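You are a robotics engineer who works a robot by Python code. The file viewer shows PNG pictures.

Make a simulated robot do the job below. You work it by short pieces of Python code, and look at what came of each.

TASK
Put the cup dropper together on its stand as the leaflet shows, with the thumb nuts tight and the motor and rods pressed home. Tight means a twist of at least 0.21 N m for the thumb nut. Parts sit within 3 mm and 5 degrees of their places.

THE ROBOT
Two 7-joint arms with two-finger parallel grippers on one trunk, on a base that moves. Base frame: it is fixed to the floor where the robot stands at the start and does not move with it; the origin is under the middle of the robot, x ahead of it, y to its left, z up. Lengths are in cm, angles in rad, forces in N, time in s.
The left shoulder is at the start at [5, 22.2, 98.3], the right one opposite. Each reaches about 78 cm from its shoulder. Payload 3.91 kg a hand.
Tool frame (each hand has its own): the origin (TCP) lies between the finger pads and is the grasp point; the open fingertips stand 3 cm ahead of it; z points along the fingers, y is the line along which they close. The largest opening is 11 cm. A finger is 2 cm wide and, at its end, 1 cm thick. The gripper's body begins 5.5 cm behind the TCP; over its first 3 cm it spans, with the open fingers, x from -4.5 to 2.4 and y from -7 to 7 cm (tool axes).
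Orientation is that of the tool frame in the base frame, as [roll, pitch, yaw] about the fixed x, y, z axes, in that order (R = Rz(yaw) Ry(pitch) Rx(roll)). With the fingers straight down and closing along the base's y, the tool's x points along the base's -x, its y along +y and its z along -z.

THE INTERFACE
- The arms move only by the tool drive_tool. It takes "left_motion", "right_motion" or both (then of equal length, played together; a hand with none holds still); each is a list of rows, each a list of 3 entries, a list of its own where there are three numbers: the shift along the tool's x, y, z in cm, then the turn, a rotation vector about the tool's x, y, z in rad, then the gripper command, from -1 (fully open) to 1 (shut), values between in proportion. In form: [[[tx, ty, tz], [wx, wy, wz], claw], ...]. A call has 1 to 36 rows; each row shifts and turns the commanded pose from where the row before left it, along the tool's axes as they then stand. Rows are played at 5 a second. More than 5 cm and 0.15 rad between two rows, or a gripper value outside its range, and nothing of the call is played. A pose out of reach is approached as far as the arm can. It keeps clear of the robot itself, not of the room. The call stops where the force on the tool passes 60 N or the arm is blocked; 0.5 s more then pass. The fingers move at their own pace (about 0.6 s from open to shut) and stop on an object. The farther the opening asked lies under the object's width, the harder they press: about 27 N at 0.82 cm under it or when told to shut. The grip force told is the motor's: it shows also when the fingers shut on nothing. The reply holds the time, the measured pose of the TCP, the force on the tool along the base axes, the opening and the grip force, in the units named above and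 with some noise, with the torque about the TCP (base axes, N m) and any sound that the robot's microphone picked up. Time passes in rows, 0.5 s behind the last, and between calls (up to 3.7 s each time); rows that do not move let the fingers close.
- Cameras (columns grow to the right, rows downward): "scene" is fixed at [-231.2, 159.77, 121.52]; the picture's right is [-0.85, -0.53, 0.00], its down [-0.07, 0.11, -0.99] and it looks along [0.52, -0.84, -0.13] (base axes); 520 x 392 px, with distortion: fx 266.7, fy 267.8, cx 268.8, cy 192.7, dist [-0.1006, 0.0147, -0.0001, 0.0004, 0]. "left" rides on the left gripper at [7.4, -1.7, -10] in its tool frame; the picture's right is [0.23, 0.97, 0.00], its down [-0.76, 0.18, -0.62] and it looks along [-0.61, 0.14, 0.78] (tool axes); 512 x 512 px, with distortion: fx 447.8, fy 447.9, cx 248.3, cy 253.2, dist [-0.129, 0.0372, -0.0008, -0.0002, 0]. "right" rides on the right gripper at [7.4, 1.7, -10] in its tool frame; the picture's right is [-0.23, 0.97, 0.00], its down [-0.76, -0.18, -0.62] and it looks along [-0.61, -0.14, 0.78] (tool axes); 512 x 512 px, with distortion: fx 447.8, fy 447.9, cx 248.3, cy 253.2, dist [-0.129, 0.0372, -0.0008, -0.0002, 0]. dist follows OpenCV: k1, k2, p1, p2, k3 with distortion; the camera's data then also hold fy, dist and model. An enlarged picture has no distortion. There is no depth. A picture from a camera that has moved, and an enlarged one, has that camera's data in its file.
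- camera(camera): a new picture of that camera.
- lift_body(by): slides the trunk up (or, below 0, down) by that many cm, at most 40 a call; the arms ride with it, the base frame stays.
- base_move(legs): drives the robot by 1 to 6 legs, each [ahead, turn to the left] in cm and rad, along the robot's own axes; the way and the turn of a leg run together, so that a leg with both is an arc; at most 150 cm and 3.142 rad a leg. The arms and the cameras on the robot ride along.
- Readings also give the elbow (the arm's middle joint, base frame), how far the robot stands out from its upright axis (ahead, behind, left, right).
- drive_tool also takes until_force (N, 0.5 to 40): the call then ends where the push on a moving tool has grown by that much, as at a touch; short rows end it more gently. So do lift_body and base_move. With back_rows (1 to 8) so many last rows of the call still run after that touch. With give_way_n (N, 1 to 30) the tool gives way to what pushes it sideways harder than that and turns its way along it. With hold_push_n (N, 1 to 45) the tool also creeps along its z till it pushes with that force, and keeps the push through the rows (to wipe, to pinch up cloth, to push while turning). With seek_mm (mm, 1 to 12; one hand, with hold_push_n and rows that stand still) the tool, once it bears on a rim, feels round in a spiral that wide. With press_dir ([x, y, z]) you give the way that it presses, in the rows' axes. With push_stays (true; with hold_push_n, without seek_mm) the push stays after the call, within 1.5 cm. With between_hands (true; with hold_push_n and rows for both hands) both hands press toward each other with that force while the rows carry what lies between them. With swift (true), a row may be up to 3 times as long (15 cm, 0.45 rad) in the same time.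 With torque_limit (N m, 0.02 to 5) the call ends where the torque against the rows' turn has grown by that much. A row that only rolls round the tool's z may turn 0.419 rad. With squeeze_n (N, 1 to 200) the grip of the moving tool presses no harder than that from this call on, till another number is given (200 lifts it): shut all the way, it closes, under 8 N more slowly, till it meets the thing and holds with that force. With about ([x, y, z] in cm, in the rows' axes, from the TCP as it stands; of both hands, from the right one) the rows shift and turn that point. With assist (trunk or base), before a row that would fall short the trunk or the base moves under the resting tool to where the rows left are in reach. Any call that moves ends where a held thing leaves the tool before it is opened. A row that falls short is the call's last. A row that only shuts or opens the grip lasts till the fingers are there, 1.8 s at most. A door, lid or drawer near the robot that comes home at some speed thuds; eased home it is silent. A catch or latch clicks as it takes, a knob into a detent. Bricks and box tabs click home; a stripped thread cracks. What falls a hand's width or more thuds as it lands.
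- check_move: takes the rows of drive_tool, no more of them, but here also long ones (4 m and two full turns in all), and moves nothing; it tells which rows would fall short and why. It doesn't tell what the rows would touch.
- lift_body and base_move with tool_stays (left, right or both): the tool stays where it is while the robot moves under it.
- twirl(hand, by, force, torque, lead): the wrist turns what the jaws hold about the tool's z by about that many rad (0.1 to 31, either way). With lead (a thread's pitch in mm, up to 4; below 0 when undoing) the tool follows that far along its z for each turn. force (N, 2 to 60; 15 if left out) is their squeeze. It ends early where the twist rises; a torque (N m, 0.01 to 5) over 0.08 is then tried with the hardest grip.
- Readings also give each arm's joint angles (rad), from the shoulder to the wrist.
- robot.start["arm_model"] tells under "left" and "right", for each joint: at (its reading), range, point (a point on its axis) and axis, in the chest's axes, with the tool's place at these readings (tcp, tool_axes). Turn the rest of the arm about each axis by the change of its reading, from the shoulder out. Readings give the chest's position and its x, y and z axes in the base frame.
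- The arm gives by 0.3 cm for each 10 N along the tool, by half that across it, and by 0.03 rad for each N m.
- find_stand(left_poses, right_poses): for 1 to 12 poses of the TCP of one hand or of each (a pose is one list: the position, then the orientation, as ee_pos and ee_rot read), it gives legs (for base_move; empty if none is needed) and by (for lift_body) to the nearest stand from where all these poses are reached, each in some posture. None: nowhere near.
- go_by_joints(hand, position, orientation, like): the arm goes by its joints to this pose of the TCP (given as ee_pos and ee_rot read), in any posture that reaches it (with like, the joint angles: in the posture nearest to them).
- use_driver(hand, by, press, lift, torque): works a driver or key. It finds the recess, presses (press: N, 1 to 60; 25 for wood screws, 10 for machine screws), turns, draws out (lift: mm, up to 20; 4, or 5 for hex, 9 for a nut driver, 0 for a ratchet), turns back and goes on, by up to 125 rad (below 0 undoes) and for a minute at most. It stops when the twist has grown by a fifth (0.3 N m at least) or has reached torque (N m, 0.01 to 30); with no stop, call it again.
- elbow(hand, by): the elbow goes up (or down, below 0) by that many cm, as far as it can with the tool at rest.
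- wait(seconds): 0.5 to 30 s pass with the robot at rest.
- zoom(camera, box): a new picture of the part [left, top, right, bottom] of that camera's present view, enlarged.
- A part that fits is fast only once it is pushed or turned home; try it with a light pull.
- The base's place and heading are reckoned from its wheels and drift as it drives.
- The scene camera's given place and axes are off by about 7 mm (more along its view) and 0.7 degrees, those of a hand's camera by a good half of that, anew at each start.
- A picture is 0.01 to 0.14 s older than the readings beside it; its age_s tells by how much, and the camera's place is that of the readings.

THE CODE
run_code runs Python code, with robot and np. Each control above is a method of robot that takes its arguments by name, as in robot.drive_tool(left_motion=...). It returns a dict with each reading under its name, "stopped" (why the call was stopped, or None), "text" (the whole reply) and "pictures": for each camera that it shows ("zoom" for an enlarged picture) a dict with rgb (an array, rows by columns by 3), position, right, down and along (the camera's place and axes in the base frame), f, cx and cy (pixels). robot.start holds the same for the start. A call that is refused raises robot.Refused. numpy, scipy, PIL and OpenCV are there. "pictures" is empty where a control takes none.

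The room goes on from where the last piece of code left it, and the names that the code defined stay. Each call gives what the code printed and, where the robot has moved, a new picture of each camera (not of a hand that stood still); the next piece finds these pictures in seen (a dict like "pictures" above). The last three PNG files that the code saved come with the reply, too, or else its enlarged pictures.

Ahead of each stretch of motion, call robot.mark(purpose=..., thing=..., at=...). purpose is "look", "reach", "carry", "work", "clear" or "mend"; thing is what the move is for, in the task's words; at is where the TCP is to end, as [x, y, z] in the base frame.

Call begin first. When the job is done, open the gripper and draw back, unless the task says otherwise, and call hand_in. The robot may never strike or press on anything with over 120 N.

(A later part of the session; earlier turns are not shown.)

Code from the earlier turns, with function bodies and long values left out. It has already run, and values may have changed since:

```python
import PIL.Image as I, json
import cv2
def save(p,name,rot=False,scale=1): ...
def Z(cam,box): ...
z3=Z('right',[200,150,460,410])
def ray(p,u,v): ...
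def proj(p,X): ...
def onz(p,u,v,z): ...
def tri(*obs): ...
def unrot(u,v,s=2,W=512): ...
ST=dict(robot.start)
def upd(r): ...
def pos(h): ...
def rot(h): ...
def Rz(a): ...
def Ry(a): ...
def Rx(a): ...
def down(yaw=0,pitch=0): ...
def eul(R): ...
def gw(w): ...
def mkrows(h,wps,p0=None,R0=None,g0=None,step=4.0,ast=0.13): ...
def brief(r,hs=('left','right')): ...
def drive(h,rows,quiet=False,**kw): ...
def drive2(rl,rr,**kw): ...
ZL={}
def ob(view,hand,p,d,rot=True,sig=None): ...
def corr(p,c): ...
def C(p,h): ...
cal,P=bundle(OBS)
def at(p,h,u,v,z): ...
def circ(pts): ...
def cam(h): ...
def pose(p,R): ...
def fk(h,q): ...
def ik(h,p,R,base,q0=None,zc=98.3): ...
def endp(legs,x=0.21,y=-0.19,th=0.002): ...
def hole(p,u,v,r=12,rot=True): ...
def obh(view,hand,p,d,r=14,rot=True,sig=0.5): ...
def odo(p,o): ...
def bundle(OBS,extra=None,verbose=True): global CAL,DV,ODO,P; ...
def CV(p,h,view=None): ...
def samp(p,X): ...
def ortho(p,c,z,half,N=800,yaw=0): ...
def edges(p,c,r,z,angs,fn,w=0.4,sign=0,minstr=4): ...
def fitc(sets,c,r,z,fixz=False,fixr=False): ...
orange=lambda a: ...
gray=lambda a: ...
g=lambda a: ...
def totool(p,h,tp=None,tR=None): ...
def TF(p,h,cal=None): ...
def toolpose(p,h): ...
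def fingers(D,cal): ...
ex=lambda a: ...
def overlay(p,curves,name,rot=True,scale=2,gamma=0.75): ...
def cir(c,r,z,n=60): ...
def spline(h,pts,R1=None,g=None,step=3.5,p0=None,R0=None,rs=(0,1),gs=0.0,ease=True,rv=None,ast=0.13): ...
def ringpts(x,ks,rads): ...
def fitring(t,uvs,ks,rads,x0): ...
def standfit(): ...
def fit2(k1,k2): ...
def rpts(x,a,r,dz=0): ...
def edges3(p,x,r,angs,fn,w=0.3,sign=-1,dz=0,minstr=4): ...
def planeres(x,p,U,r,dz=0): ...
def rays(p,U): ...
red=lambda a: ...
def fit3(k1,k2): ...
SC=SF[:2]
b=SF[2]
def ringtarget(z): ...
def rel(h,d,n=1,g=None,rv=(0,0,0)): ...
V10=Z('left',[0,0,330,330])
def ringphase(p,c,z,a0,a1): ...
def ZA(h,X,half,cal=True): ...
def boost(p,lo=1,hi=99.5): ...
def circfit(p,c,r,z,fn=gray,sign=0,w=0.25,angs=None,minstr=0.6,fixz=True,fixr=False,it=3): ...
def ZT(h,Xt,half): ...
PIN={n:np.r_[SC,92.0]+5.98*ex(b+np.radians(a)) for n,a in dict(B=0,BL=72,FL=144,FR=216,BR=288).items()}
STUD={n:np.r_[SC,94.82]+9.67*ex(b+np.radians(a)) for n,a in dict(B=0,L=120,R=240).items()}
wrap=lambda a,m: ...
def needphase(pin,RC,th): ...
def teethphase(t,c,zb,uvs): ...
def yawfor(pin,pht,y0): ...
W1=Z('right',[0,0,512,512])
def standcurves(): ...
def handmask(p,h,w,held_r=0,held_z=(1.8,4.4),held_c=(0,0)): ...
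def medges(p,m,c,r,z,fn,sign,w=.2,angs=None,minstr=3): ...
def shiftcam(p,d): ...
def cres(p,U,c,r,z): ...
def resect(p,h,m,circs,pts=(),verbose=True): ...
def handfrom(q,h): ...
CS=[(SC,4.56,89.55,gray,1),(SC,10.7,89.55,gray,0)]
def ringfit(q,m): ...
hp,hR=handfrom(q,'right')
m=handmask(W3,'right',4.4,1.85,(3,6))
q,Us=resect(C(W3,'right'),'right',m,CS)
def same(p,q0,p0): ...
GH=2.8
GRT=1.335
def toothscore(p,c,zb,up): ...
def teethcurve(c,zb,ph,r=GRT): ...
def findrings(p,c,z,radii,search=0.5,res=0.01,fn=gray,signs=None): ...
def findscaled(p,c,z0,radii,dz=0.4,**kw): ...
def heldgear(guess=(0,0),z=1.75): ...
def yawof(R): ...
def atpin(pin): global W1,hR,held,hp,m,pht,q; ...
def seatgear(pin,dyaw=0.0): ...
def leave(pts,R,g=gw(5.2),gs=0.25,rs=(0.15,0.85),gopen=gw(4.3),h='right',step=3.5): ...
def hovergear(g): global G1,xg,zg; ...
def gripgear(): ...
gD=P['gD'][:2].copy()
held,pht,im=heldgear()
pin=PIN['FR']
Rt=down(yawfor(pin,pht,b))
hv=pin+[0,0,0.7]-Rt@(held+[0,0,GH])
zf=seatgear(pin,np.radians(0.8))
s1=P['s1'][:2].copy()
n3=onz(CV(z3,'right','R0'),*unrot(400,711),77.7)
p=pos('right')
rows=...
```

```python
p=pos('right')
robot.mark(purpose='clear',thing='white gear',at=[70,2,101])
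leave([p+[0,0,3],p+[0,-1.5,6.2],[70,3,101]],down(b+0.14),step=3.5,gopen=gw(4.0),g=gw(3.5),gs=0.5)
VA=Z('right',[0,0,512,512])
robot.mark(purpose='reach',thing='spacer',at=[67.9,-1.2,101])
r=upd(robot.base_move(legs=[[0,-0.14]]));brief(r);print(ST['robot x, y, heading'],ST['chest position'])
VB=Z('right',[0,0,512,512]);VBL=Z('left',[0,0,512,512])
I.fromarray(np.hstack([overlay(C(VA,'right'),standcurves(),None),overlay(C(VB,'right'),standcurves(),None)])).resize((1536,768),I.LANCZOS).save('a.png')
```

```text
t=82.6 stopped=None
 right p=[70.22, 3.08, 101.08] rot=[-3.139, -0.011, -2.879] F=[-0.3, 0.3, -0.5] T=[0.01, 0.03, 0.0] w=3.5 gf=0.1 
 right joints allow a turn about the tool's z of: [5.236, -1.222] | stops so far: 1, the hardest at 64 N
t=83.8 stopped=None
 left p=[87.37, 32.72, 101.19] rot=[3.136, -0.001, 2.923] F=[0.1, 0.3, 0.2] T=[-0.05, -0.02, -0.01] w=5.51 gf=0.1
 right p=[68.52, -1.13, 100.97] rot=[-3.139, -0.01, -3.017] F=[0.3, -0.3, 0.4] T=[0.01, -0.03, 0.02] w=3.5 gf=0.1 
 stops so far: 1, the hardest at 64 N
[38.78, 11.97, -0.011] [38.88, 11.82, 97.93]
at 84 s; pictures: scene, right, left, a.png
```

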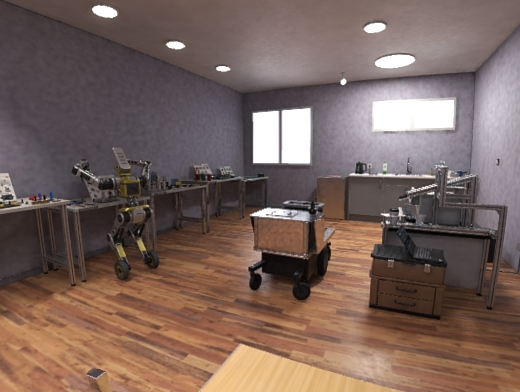

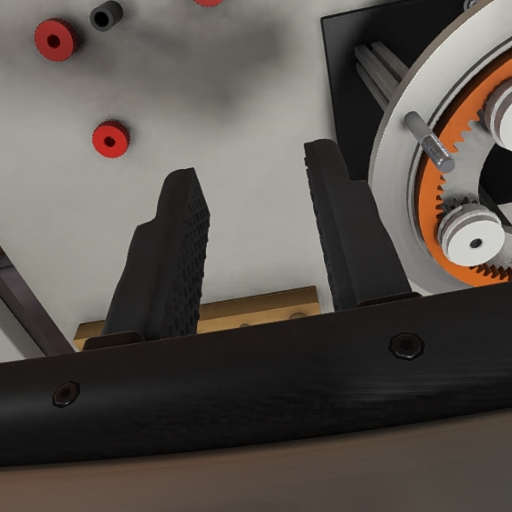

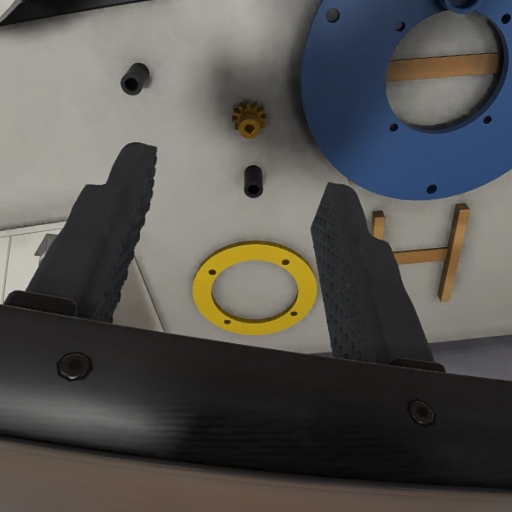

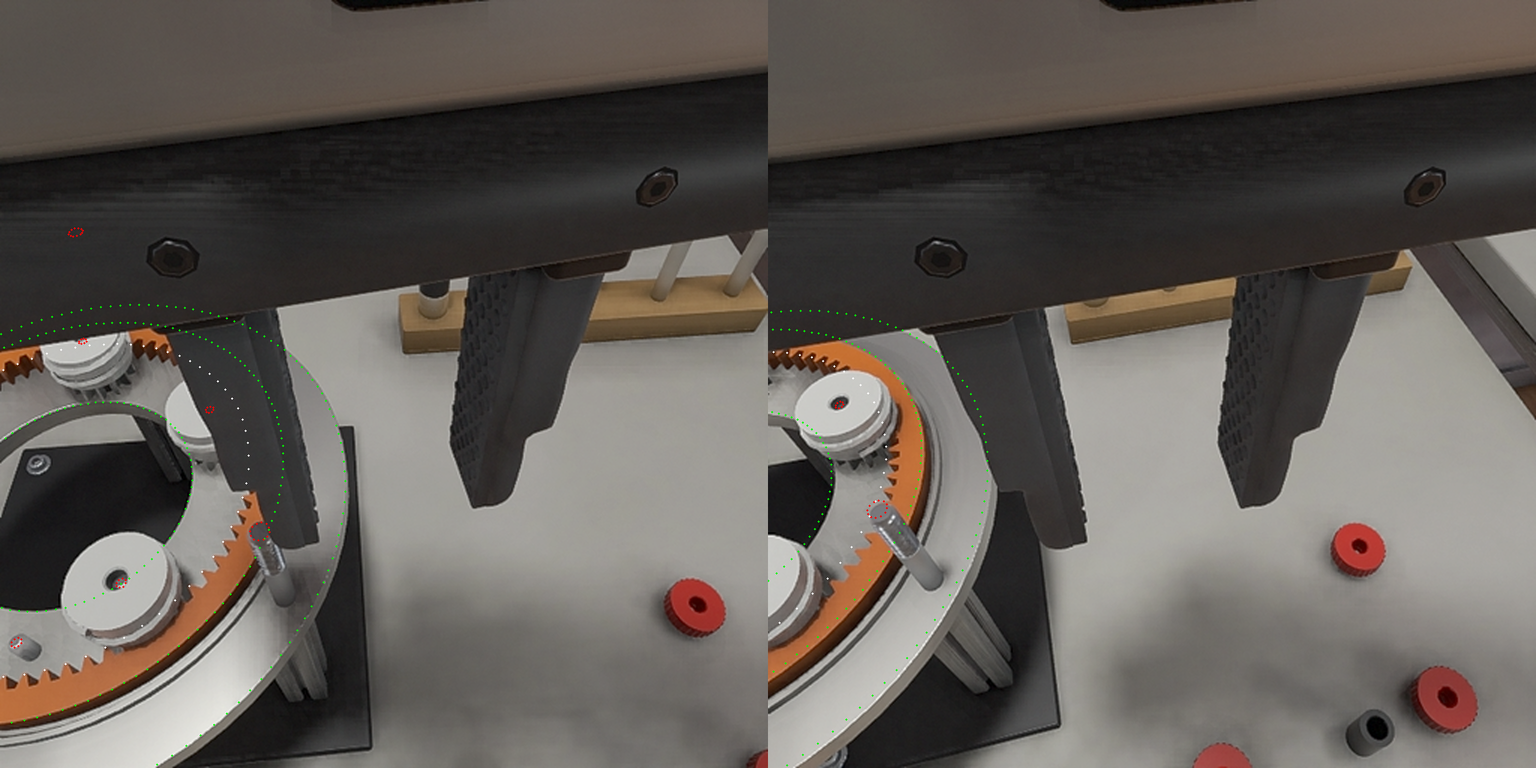

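```python
Lc=C(cam('left'),'left');Rc_=C(cam('right'),'right')
VL_blue=Z('left',[295,0,512,217]);VL_yel=Z('left',[185,220,325,360])
pz=ZA('left',P['pinion']-[0,0,1],2.5);pzc=C(pz,'left')
print('pinion',findrings(pzc,P['pinion'],78.9,[0.72,.38],search=.6))
s2=onz(Lc,254,188,78.9);s3=onz(Lc,131,84,78.9);print('s2',s2,'s3',s3,'s1',onz(Rc_,101,20,78.9),'n1',onz(Rc_,109,142,77.7),'n2',onz(Rc_,51,41,77.7))
print('s3 earlier',onz(C(V10,'left'),*unrot(877,678),78.9),'s2 earlier',onz(C(V10,'left'),*unrot(520,342),78.9))
save(boost(pz),'b.png',True,1)
pn=P['pinion'][:2].copy()
rl=spline('left',[[91.5,33,94],np.r_[pn,88],np.r_[pn,83.5]],down(b-0.1),rs=(0,.7),g=gw(3.4),step=3)
rr=spline('right',[[67,-7,96],np.r_[s1,88],np.r_[s1,83.5]],down(b-0.1),rs=(0,.7),g=gw(3.4),step=3.3)
print(len(rl),len(rr),robot.check_move(left_motion=rl)['text'],robot.check_move(right_motion=rr)['text'])
```

```text
pinion (array([93.256, 32.96 ]), 0.372)
s2 [98.461 33.419 78.9  ] s3 [89.852 24.462 78.9  ] s1 [ 65.474 -11.263  78.9  ] n1 [ 74.778 -13.684  77.7  ] n2 [ 66.478 -15.739  77.7  ]
s3 earlier [89.822 24.541 78.9  ] s2 earlier [98.624 33.421 78.9  ]
8 8 every row is in reach every row is in reach
at 84 s; pictures: scene, b.png
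```

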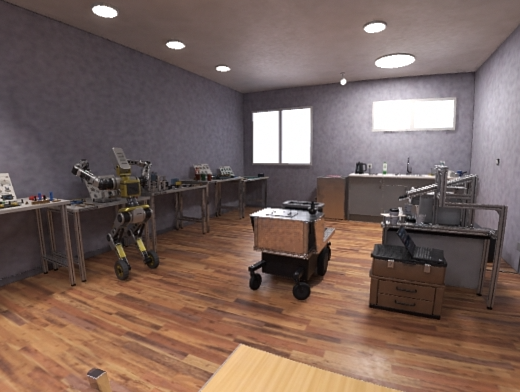

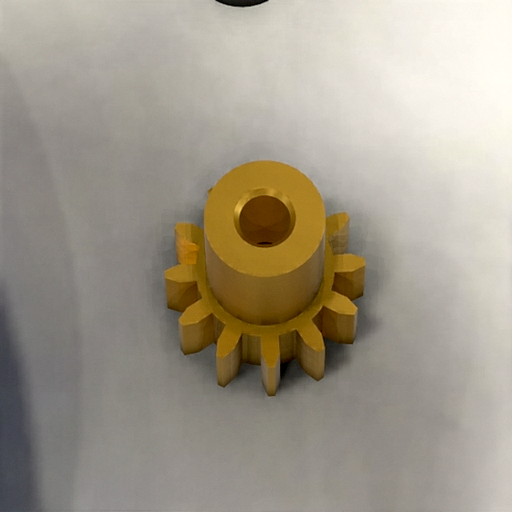

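```python
s1=np.array([65.55,-11.2])
rr=spline('right',[[67,-7,96],np.r_[s1,88],np.r_[s1,83.5]],down(b-0.1),rs=(0,.7),g=gw(3.4),step=3.3)
robot.mark(purpose='reach',thing='pinion',at=[93.25,33.0,80.6])
r=drive2(rl,rr)
pz=ZA('left',P['pinion']-[0,0,1],2.5);pzc=C(pz,'left')
xp,e,n=circfit(pzc,findrings(pzc,P['pinion'],78.9,[0.72,.38],search=.6)[0],0.72,78.9,w=.08);print(xp,e,n,toolpose(pz,'left')[0])
sz=ZA('right',np.r_[s1,78],2.5);szc=C(sz,'right');cs,s=findrings(szc,s1,78.9,[0.72,.45],search=.6);print(cs,s,toolpose(sz,'right')[0])
I.fromarray(np.hstack([overlay(boost(pzc),[(cir(xp,xp[2],78.9),(0,255,0)),(cir(xp,GRT,76.1),(255,0,0)),(cir(xp,GRT,77.1),(255,0,0))],None,gamma=1),overlay(boost(szc),[(cir(cs,.72,78.9),(0,255,0)),(cir(cs,.72,76.1),(255,0,0))],None,gamma=1)])).save('a.png')
```

```text
t=85.9 stopped=None
 left p=[93.22, 33.13, 83.37] rot=[3.141, -0.005, -3.124] F=[-0.2, -0.7, 1.1] T=[0.0, -0.01, 0.02] w=3.37 gf=0.0
 right p=[65.59, -11.42, 83.55] rot=[-3.141, 0.004, -3.119] F=[-0.3, -0.4, -0.7] T=[-0.03, -0.02, 0.01] w=3.43 gf=0.0 
 left joints allow a turn about the tool's z of: [0.524, -5.585] | right joints allow a turn about the tool's z of: [4.887, -1.047] | stops so far: 1, the hardest at 64 N
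[93.063 33.193  0.762 78.9  ] 0.013 69 [92.965 33.118 83.52 ]
[ 65.5  -11.19] 0.35 [ 65.587 -11.387  83.594]
at 86 s; pictures: scene, right, left
```

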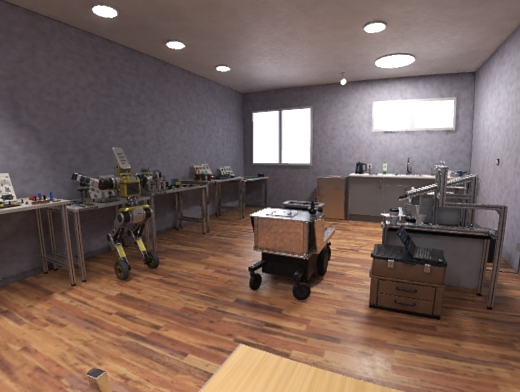

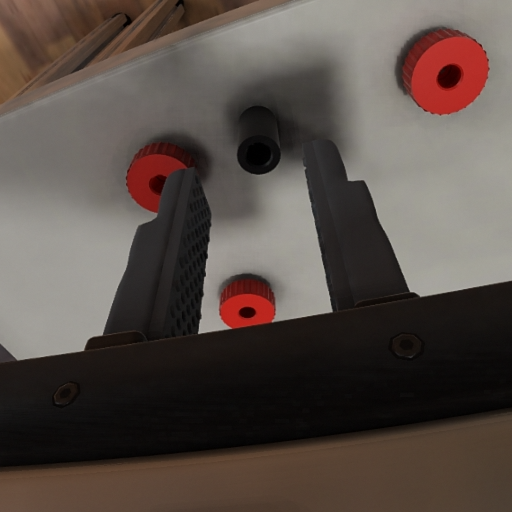

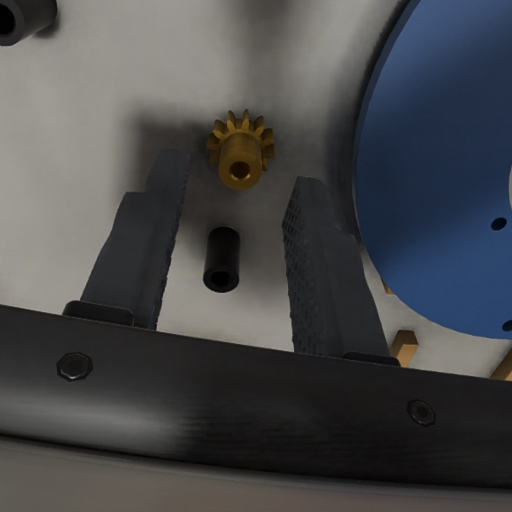

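```python
def pair(a,b_,name='a.png'): I.fromarray(np.hstack([cv2.resize(np.ascontiguousarray(x),(768,768),interpolation=cv2.INTER_AREA if x.shape[0]>768 else cv2.INTER_CUBIC) for x in (a,b_)])).save(name)
pair(overlay(boost(pzc),[(cir(xp,xp[2],78.9),(0,255,0)),(cir(xp,GRT,76.1),(255,0,0)),(cir(xp,GRT,77.1),(0,255,255))],None,gamma=1),overlay(boost(szc),[(cir(cs,.72,78.9),(0,255,0)),(cir(cs,.45,78.9),(0,255,0)),(cir(cs,.72,76.1),(255,0,0))],None,gamma=1))
print(toothscore(pzc,xp,76.1,1))
```

```text
(5.75, 4.01)
at 86 s; pictures: a.png
```

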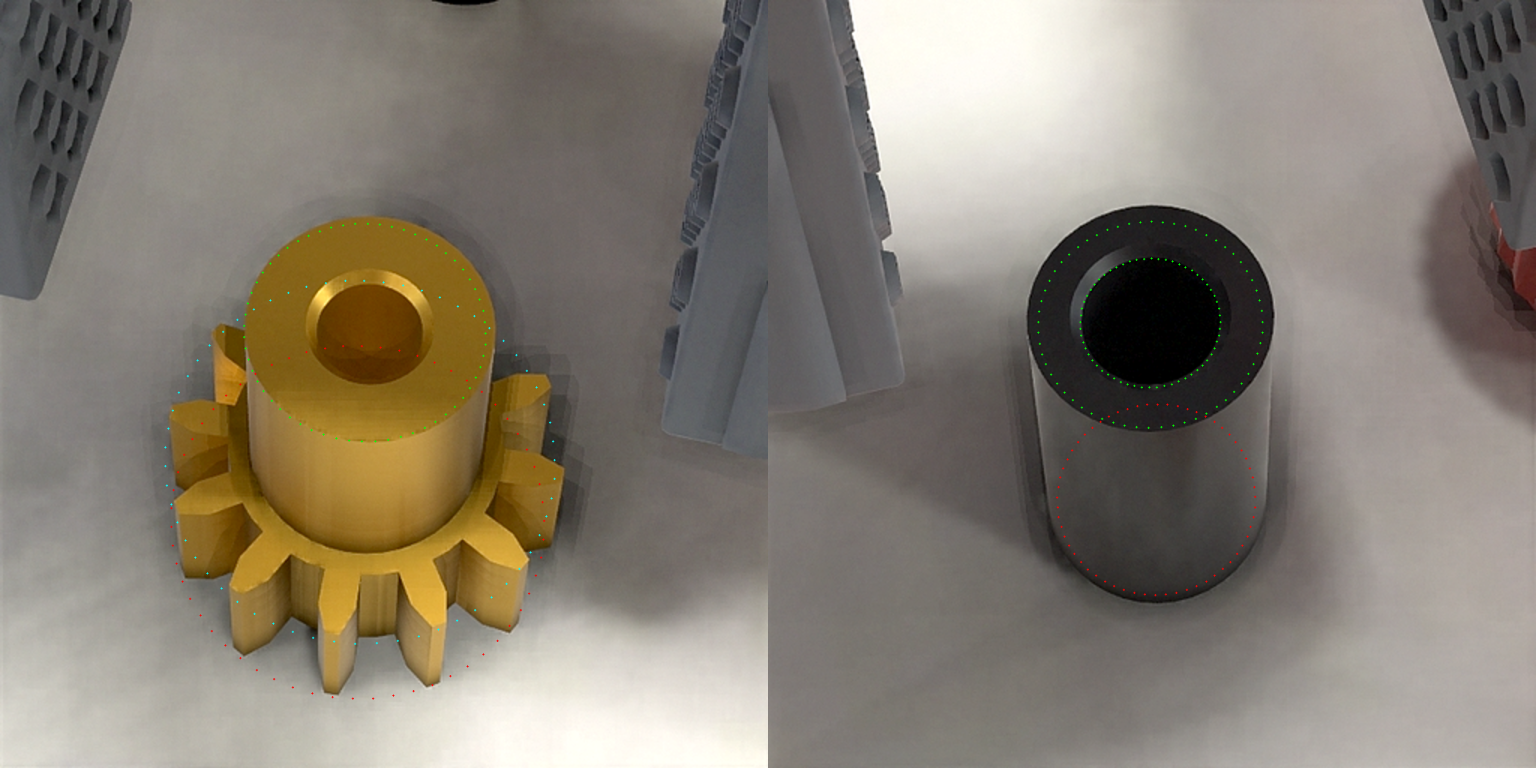

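```python
xp,s=findrings(pzc,xp,78.9,[0.78,.39],search=.2);print(xp,s)
def gripat(h,pic,c,ztop,depth,gopen,**kw):
    tp,tR=toolpose(pic,h);tp[2]=(tp[2]+pos(h)[2])/2
    d=np.r_[c[:2],ztop]-(tp+tR@[0,0,3-depth]);g=gw(gopen)
    rows=rel(h,d*[1,1,0.5],1,g=g)+rel(h,d*[0,0,0.35],1,g=g)+rel(h,d*[0,0,0.15],1,g=g)+rel(h,[0,0,0],1,g=1.0)
    return drive(h,rows,**kw)
gripat('left',pz,xp,78.9,1.25,2.8,squeeze_n=18)
def heldpart(h,radii,z,H,half=2.4,guess=(0,0),teeth=False,rfoot=None,dz=0.3,fn=gray):
    Hh=ZT(h,[0,0,z+H/2],half);t=TF(Hh,h)
    if dz: c,z,s=findscaled(t,guess,z,radii,dz=dz,fn=fn)
    else: c,s=findrings(t,guess,z,radii,fn=fn)
    ph=toothscore(t,c,z+H,-1) if teeth else (0,0)
    print('held',c,z,s,'teeth',ph)
    cv=[(cir(c,r,z),(0,255,0)) for r in radii]+[(teethcurve(c,z+H,ph[0]) if teeth else cir(c,rfoot or radii[0],z+H),(255,0,0))]
    return np.r_[c,z],ph[0],overlay(boost(t),cv,None,gamma=1)
held,pht,im=heldpart('left',[.78,.39],1.75,GH,teeth=True,dz=0)
assert 1.3<ST['left_gripper_width']<1.8
RC=np.array([74.35,15.73]);TH=0.65
pin=PIN['S'];Rt=down(yawfor(pin,pht,b+np.pi/2));hv=np.r_[pin[:2],93.1]-Rt@(held+[0,0,GH]);print(hv,yawof(Rt)-b-np.pi/2)
p=pos('left')
rows=spline('left',[p+[0,0,3],[92.5,32.5,92],[87,28,100.8],[77,20,102],hv+[1.2,0.7,3.2],hv],Rt,rs=(0.25,0.92),step=3.5,ast=.145)
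print(len(rows),robot.check_move(left_motion=rows)['text'])
robot.mark(purpose='carry',thing='pinion',at=(hv-[0,0,3.55]).tolist())
r=drive('left',rows)
def atpin2(h,pin,radii,H,w,hr,circs,pts=(),teeth=False,half=2.4,fn=gray,curves=None):
    global held,pht,hp,hR,W1,q,m
    held,pht,im=heldpart(h,radii,held[2],H,guess=held[:2],teeth=teeth,dz=0,half=half,fn=fn)
    W1=Z(h,[0,0,512,512]);m=handmask(W1,h,w,hr,(held[2],held[2]+H))
    q,Us=resect(C(W1,h),h,m,circs,pts);hp,hR=handfrom(q,h)
    print('reading',pos(h),'fit',hp,'foot - target',hp+hR@(held+[0,0,H])-pin)
    if teeth: print('teeth now',(np.degrees(yawof(hR))+180-pht)%30,'needed',needphase(pin,RC,TH),ringfit(q,m))
    pair(im,overlay(q,(curves or standcurves)(),None))
atpin2('left',pin,[.78,.39],GH,1.55,1.4,CS,teeth=True)
```

```text
[93.103 33.163] 0.473
t=87.8 stopped=None
 left p=[93.37, 33.34, 80.53] rot=[-3.141, -0.004, -3.123] F=[0.0, 0.2, 0.2] T=[-0.01, 0.0, -0.01] w=1.54 gf=17.4 
 left joints allow a turn about the tool's z of: [0.524, -5.585] | stops so far: 1, the hardest at 64 N
held [ 0.03 -0.01] 1.75 0.345 teeth (27.0, 2.84)
[68.291 15.003 97.65 ] 0.05900838727186897
19 every row is in reach
t=92.1 stopped=None
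 left p=[68.0, 14.75, 97.43] rot=[-3.139, 0.003, -1.393] F=[0.1, 0.5, -0.7] T=[0.01, 0.0, 0.01] w=1.52 gf=17.5 
 left joints allow a turn about the tool's z of: [3.316, -3.491] | stops so far: 1, the hardest at 64 N
held [ 0.02 -0.01] 1.75 0.422 teeth (26.75, 2.92)
resect [-0.05  0.09 -0.03] [-0.001, 0.0011, 0.0002] [(74, 0.005, 0.009), (41, -0.003, 0.015)]
reading [68.   14.75 97.43] fit [68.065 14.762 97.633] foot - target [-0.213 -0.223  2.384]
teeth now 13.505212498126468 needed 13.295960708632066 (array([74.387, 15.706]), [(60, 1.38, 0), (90, 1.36, 17), (180, 0.74, 6), (210, -2.17, 0)])
at 92 s; pictures: scene, left, a.png
```

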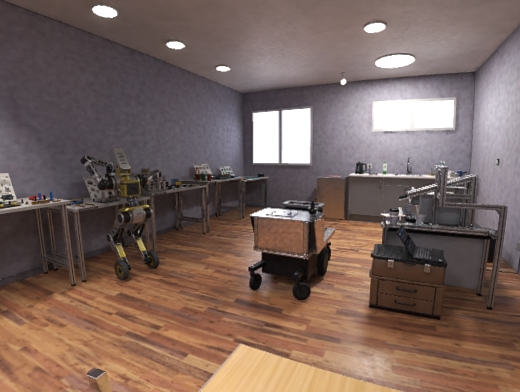

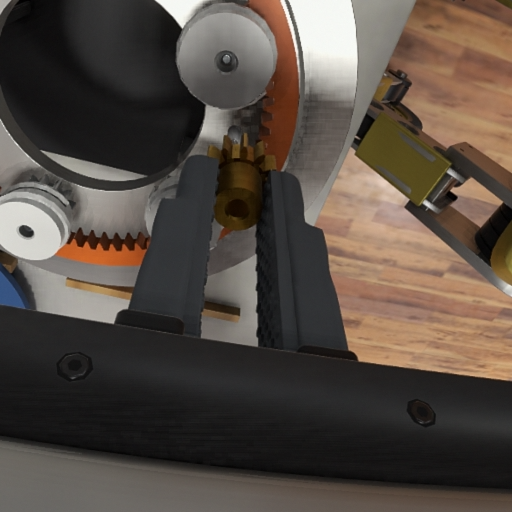

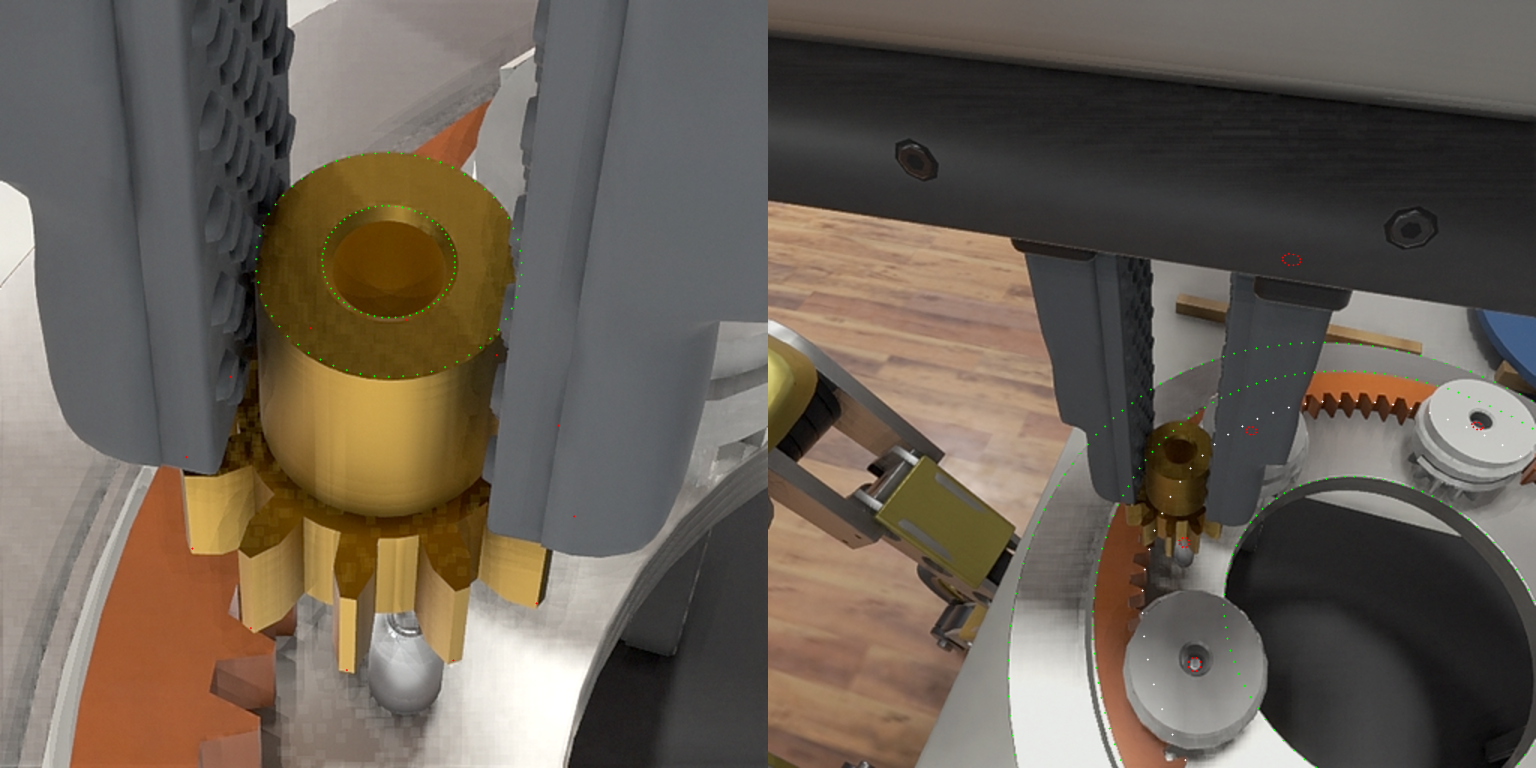

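```python
def seat(h,pin,H,depth,circs,F=5,dyaw=0.0,gap=0.3,half=2.6,pts=()):
    off=hp+hR@(held+[0,0,H])-pin
    n=max(1,int(np.ceil((off[2]-gap)/1.0)))
    rows=rel(h,[-off[0],-off[1],-(off[2]-gap)/n],1,rv=[0,0,dyaw])+(rel(h,[0,0,-(off[2]-gap)*(n-1)/n],n-1) if n>1 else [])
    tot=gap+depth+0.45;rows+=rel(h,[0,0,-tot],int(np.ceil(tot/0.43)))
    r=drive(h,rows,until_force=F)
    W=Z(h,[0,0,512,512]);q2,_=resect(C(W,h),h,m,circs,pts);hp2,hR2=handfrom(q2,h)
    foot=hp2+hR2@(held+[0,0,H]);print('foot',foot,'target',pin-[0,0,depth])
    I.fromarray(boost(ZT(h,[0,0,held[2]+H/2],half))['rgb'][::-1,::-1]).save('b.png')
    return foot[2]
zf=seat('left',pin,GH,1.15,CS)
```

```text
t=94.1 stopped=stopped in row 6 (left hand): the force on the tool changed by as much as was asked; the commanded pose now lies on the row's line, as far along as the tool got
 left p=[68.45, 15.02, 95.07] rot=[3.14, 0.001, -1.392] F=[-1.7, -0.8, -0.8] T=[-0.03, 0.09, 0.0] w=1.52 gf=17.7 
 left joints allow a turn about the tool's z of: [3.316, -3.491] | stops so far: 1, the hardest at 64 N | stopped in row 6 (left hand): the force on the tool changed by as much as was asked; the commanded pose now lies on the row's line, as far along as the tool got
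resect [ 0.06 -0.09  0.06] [-0.0011, -0.0004, -0.0003] [(55, 0.007, 0.01), (26, -0.007, 0.013)]
foot [68.351 14.99  90.493] target [68.306 14.975 89.55 ]
at 94 s; pictures: scene, left, b.png
```

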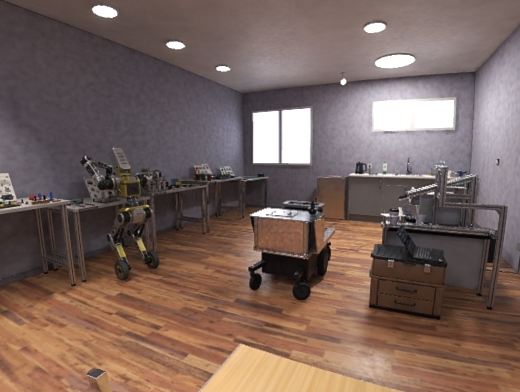

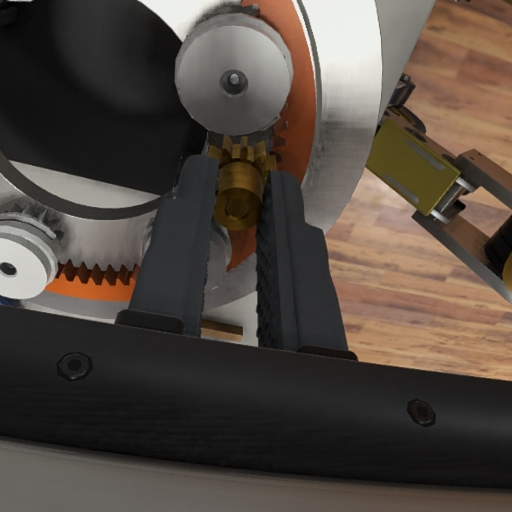

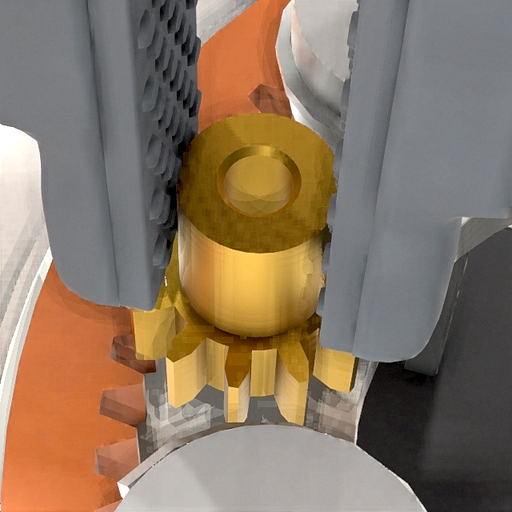

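```python
W=Z('left',[0,0,512,512]);q2,_=resect(C(W,'left'),'left',m,CS);hp2,hR2=handfrom(q2,'left')
zz=same(ZT('left',[0,0.6,4.6],2.3),q2,None)
h2,ph2,im=heldpart('left',[.78,.39],1.75,GH,teeth=True,dz=0)
foot=hp2+hR2@(h2+[0,0,GH]);phw=(np.degrees(yawof(hR2))+180-ph2)%30;print(foot,phw)
o=ortho(boost(zz),pin,90.55,2.4,768)
def px(X): return (int(round(383.5-(X[1]-pin[1])*160)),int(round(383.5-(X[0]-pin[0])*160)))
for X in teethcurve(foot,0,phw): cv2.line(o,px(foot),px(X),(255,0,0),1)
for a in np.radians(TH+5*np.arange(72)): cv2.line(o,px(RC+7.04*ex(a)[:2]),px(RC+7.4*ex(a)[:2]),(0,255,0),1)
pair(o,boost(zz)['rgb'][::-1,::-1])
```

```text
resect [ 0.05 -0.09  0.06] [-0.0011, -0.0005, -0.0002] [(55, 0.005, 0.009), (26, -0.005, 0.012)]
held [ 0.02 -0.01] 1.75 0.373 teeth (1.0, 1.65)
[68.348 14.992 90.491] 9.272134298608819
at 94 s; pictures: a.png
```

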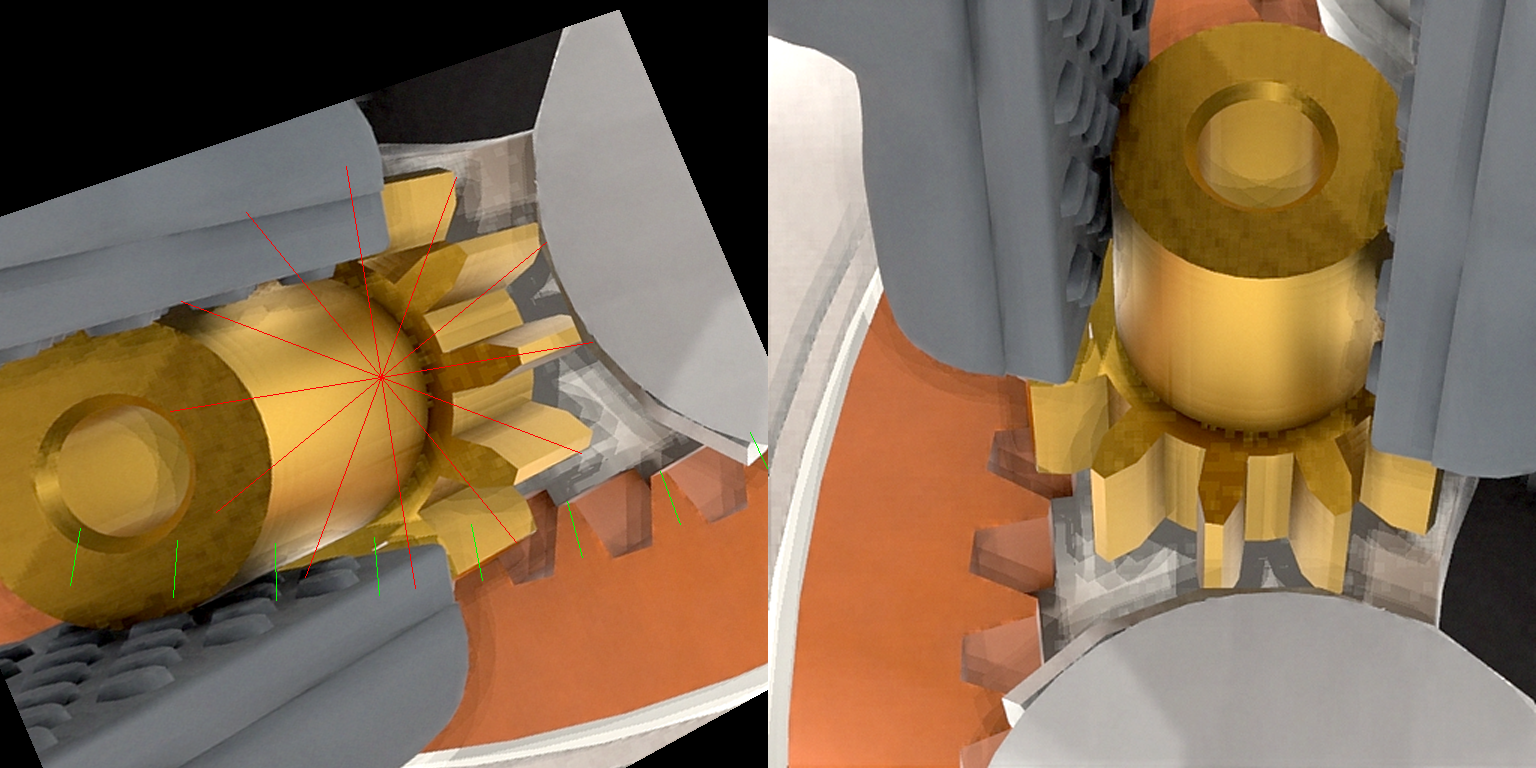

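```python
robot.mark(purpose='work',thing='pinion',at=[68.3,14.98,94.1])
rows=rel('left',[-0.09,-0.03,0],1)+rel('left',[0,0,-1.4],6)
r=drive('left',rows,until_force=8)
W=Z('left',[0,0,512,512]);q2,_=resect(C(W,'left'),'left',m,CS);hp2,hR2=handfrom(q2,'left');print(hp2+hR2@(held+[0,0,GH]))
h2,ph2,im=heldpart('left',[.78,.39],1.75,GH,teeth=True,dz=0,half=3);I.fromarray(im).save('a.png')
```

```text
t=96.2 stopped=stopped in row 7 (left hand): the force on the tool changed by as much as was asked; the commanded pose now lies on the row's line, as far along as the tool got
 left p=[68.38, 15.03, 94.07] rot=[-3.137, 0.004, -1.393] F=[-1.1, 0.6, 0.6] T=[-0.01, 0.03, -0.06] w=1.52 gf=17.8 
 left joints allow a turn about the tool's z of: [3.316, -3.491] | stops so far: 1, the hardest at 64 N | stopped in row 7 (left hand): the force on the tool changed by as much as was asked; the commanded pose now lies on the row's line, as far along as the tool got
resect [-0.02  0.07  0.1 ] [-0.0036, 0.0001, 0.0001] [(50, 0.007, 0.011), (23, -0.005, 0.012)]
[68.367 14.982 89.559]
held [ 0.01 -0.01] 1.75 0.4 teeth (3.0, 2.15)
at 96 s; pictures: scene, left, a.png
```

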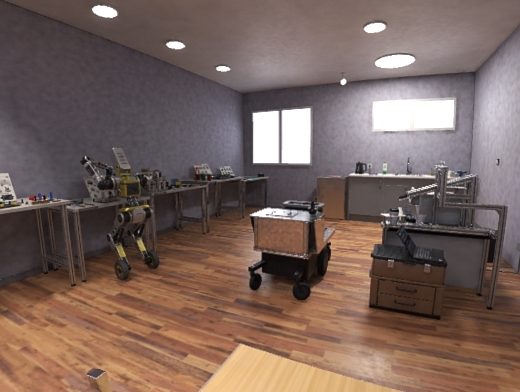

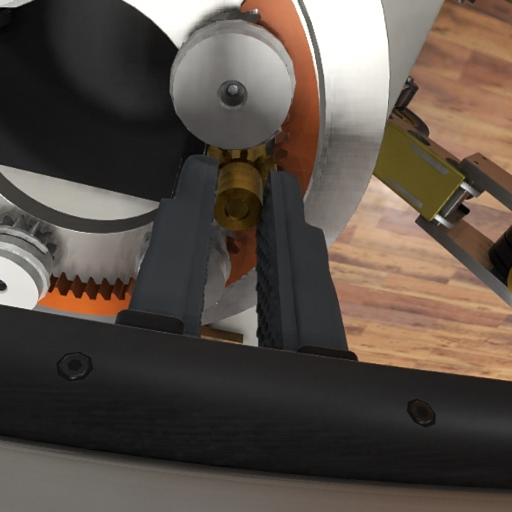

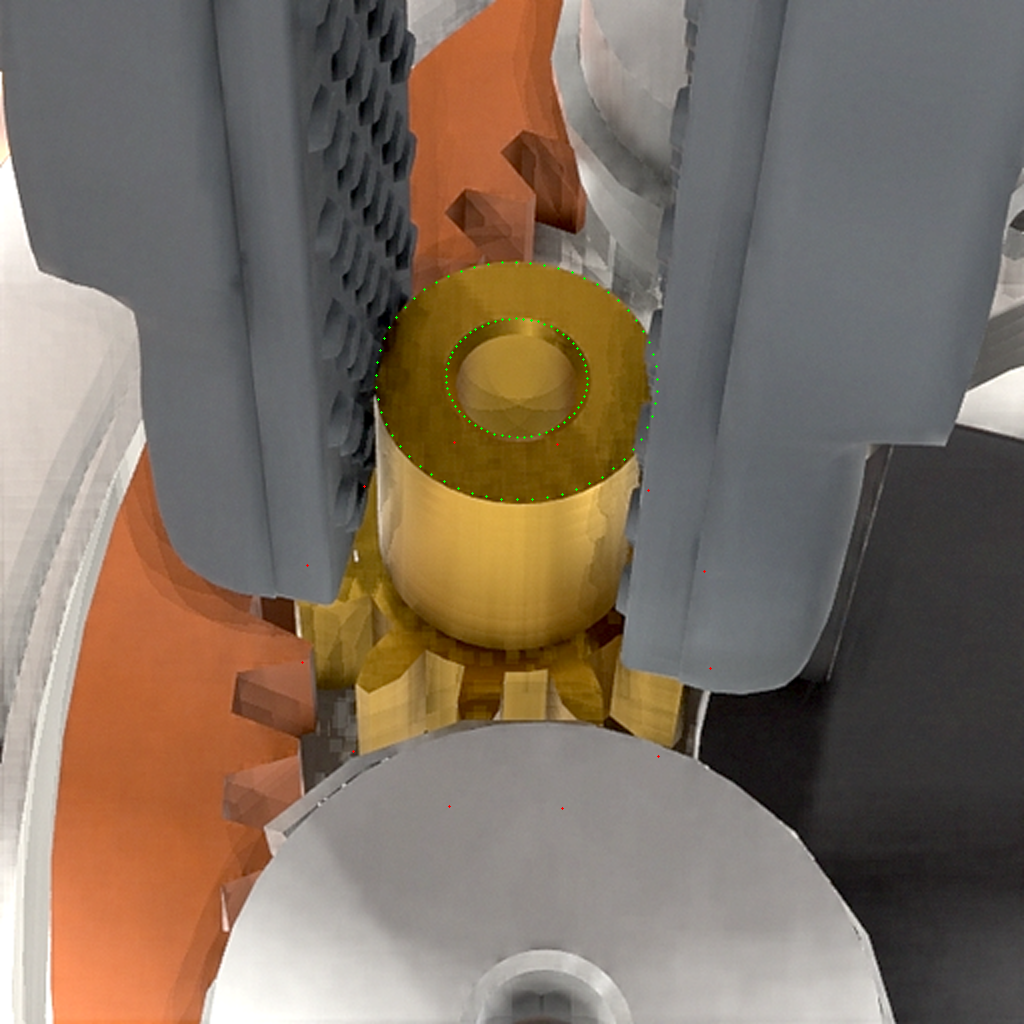

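```python
s3=np.array([89.84,24.5]);p=pos('left')
robot.mark(purpose='reach',thing='spacer',at=[89.84,24.5,80.8])
leave([p+[0,0,3],p+[1.5,0.6,6.2],[80,20.5,100.5],[88.8,24.2,97],np.r_[s3,90]],down(1.17),h='left',gopen=gw(2.3),g=gw(3.2),gs=.3,rs=(.2,.85))
z=Z('scene',[72,160,122,205])
def handbox(h):
    tp,tR=pos(h),rot(h);X=[[x,y,z] for x in(-4.5,2.4) for y in np.linspace(-7,7,15) for z in(-5.5,-8.5)]+[[7.4,-1.7 if h=='left' else 1.7,-10],[0,0,3]]
    return tp+np.array(X)@tR.T
zo=dict(z);k=z['f']/ZL['S']['f'];zo['cx']+=34*k;zo['cy']+=12*k
_=overlay(zo,[(handbox('left'),(0,255,0)),(cir(SC,10.7,89.55),(255,0,0))],'a.png',rot=False)
```

```text
t=99.5 stopped=None
 left p=[89.93, 24.38, 90.0] rot=[-3.14, -0.002, -1.967] F=[0.2, -0.5, 0.3] T=[0.04, 0.03, -0.01] w=3.21 gf=0.0 
 left joints allow a turn about the tool's z of: [1.92, -4.363] | stops so far: 1, the hardest at 64 N
at 99 s; pictures: scene, left, a.png
```

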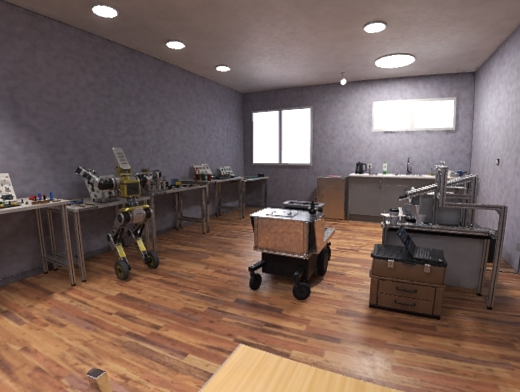

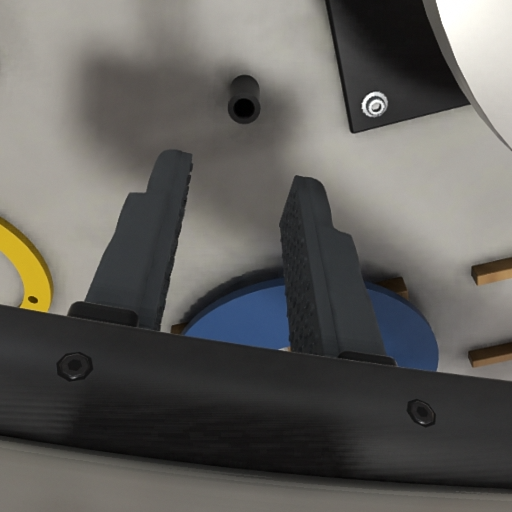

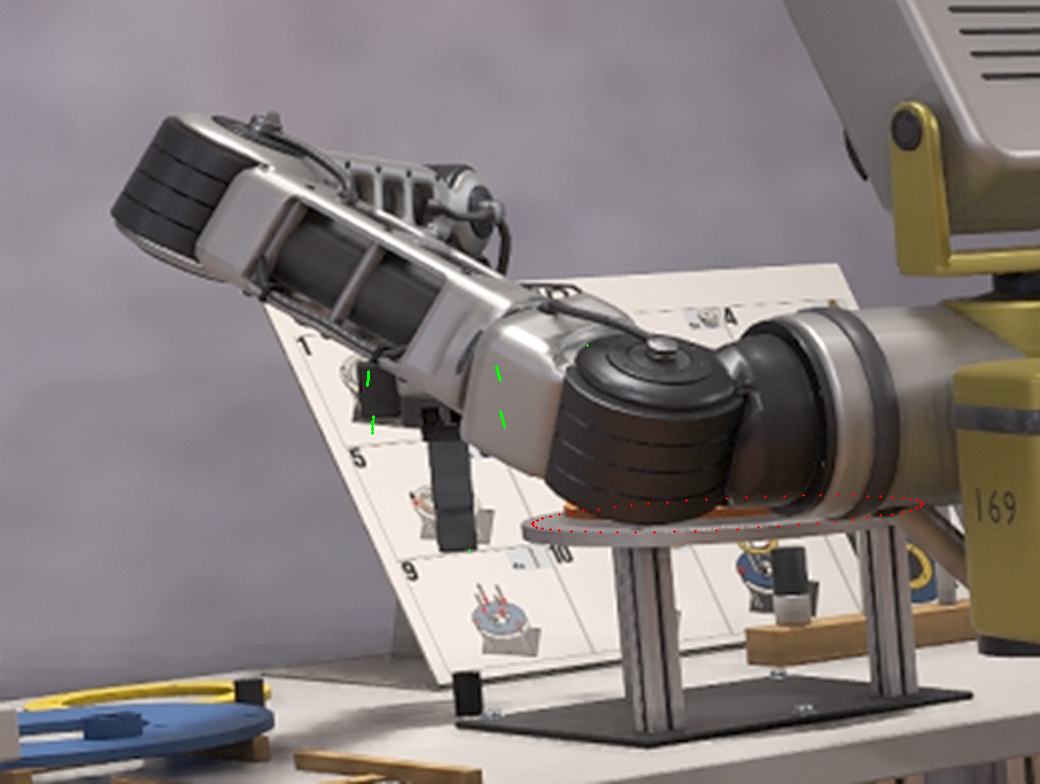

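```python
sz3=ZA('left',np.r_[s3,78],2.5);c3=C(sz3,'left');cs3,s=findrings(c3,s3,78.95,[0.8,.53],search=.6);tp,tR=toolpose(sz3,'left');print(cs3,s,tp)
tp[2]=(tp[2]+pos('left')[2])/2
d=np.r_[cs3,78.95]-(tp+tR@[0,0,1.85]);print(d)
rows=rel('left',[d[0],d[1],-3.0],1)+rel('left',[0,0,d[2]+3.0],5,g=gw(2.9))
r=drive('left',rows,until_force=6)
if r['stopped'] is None:
    held,_,im=heldpart('left',[.8,.53],1.85,2.85,dz=0);I.fromarray(im).save('a.png')
    if abs(held[0])<0.35 and abs(held[1])<0.35:
        r=drive('left',rel('left',rot('left')@[held[0],held[1],0],1)+rel('left',[0,0,0],1,g=1.0))
        held,_,im=heldpart('left',[.8,.53],1.85,2.85,dz=0);I.fromarray(im).save('a.png')
```

```text
[89.9 24.6] 0.648 [89.954 24.444 89.953]
[-0.054  0.161 -9.176]
t=103.6 stopped=None
 left p=[89.92, 24.48, 80.85] rot=[-3.14, -0.002, -1.967] F=[0.1, 0.3, 0.7] T=[0.02, 0.01, 0.05] w=2.87 gf=0.0 
 left joints allow a turn about the tool's z of: [1.92, -4.189] | stops so far: 1, the hardest at 64 N
held [-0.09  0.02] 1.85 0.507 teeth (0, 0)
t=104.7 stopped=None
 left p=[89.84, 24.6, 80.82] rot=[-3.14, -0.002, -1.967] F=[0.2, -0.5, 0.1] T=[0.01, 0.02, 0.01] w=1.51 gf=18.2 
 left joints allow a turn about the tool's z of: [1.92, -4.189] | stops so far: 1, the hardest at 64 N
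held [-0.04 -0.02] 1.85 0.365 teeth (0, 0)
at 105 s; pictures: scene, left, a.png
```

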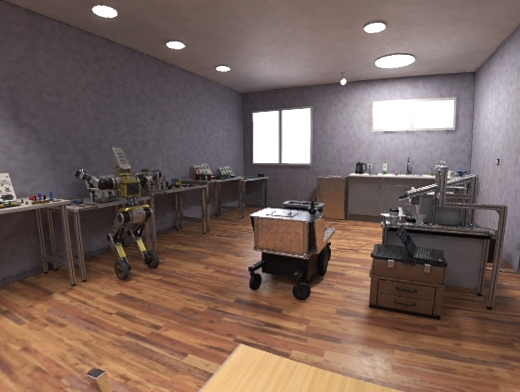

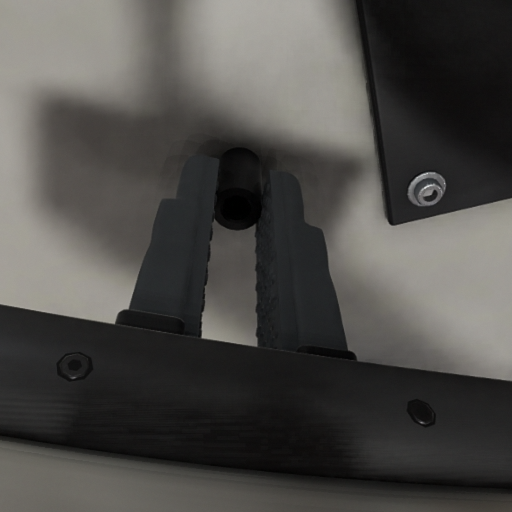

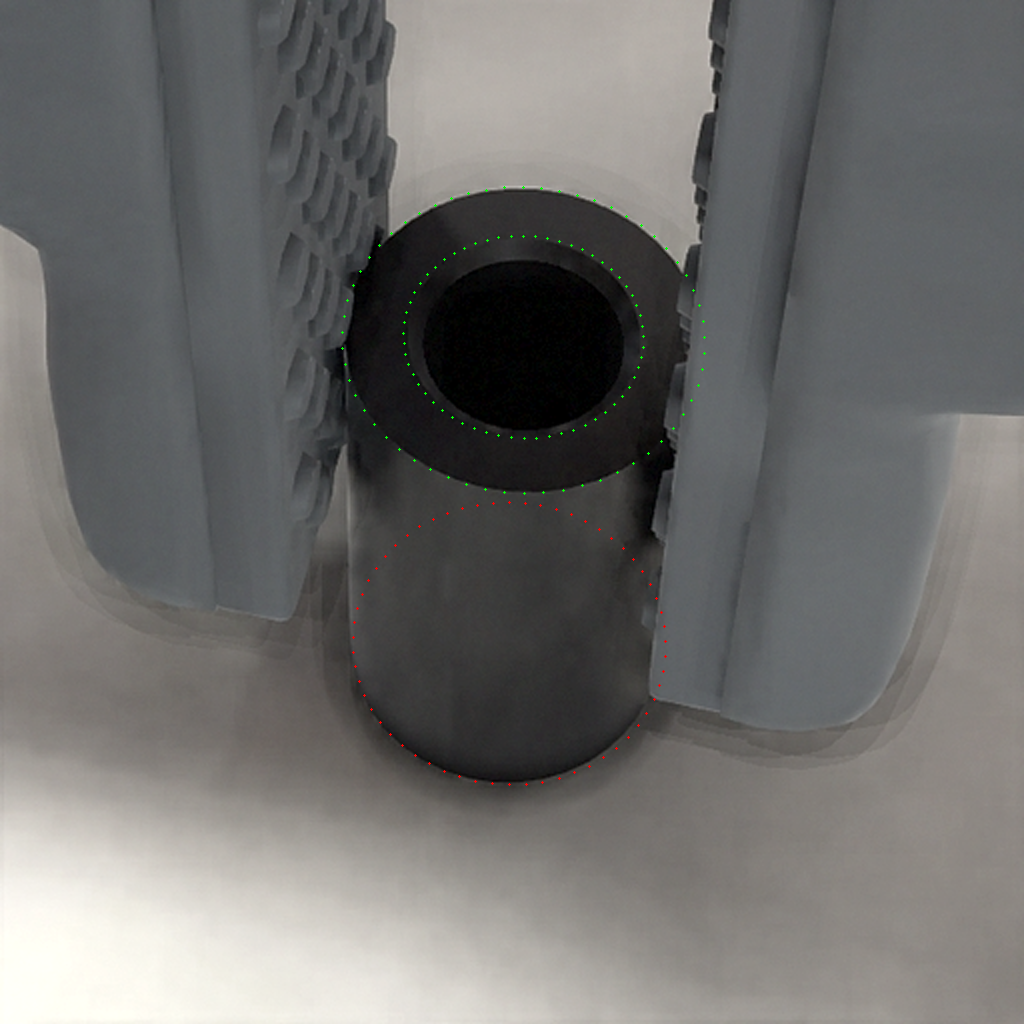

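```python
SH=2.85
pin=STUD['L'];Rt=down(0.6);hv=pin+[0,0,0.7]-Rt@(held+[0,0,SH]);p=pos('left')
rows=spline('left',[p+[0,0,4],p+[0,0.1,10],[87.5,25,99],[78,24.6,102],hv+[1.5,0.2,1.7],hv],Rt,rs=(0.42,0.92),step=3.4)
print(len(rows),robot.check_move(left_motion=rows)['text'])
robot.mark(purpose='carry',thing='spacer',at=(hv-[0,0,5.97]).tolist())
r=drive('left',rows)
atpin2('left',pin,[.8,.53],SH,1.55,0.9,CS)
zz=same(ZT('left',[0,0,5.5],2.5),q,None)
_=overlay(boost(zz),[(cir(pin,.4,89.55,30),(0,255,0)),(cir(pin,.4,92.3,30),(0,255,0))],'b.png',gamma=1,scale=1)
```

```text
13 every row is in reach
t=107.8 stopped=None
 left p=[68.4, 23.55, 100.22] rot=[3.14, -0.002, -2.541] F=[0.1, -0.4, -0.6] T=[-0.01, -0.01, -0.01] w=1.51 gf=18.0 
 left joints allow a turn about the tool's z of: [2.094, -4.538] | stops so far: 1, the hardest at 64 N
held [-0.04 -0.02] 1.85 0.373 teeth (0, 0)
resect [ 0.01 -0.01 -0.04] [0.0008, 0.0014, -0.0001] [(69, -0.0, 0.01), (37, -0.001, 0.008)]
reading [ 68.4   23.55 100.22] fit [ 68.281  23.556 100.2  ] foot - target [-0.129  0.13   0.68 ]
at 108 s; pictures: scene, left, a.png, b.png
```

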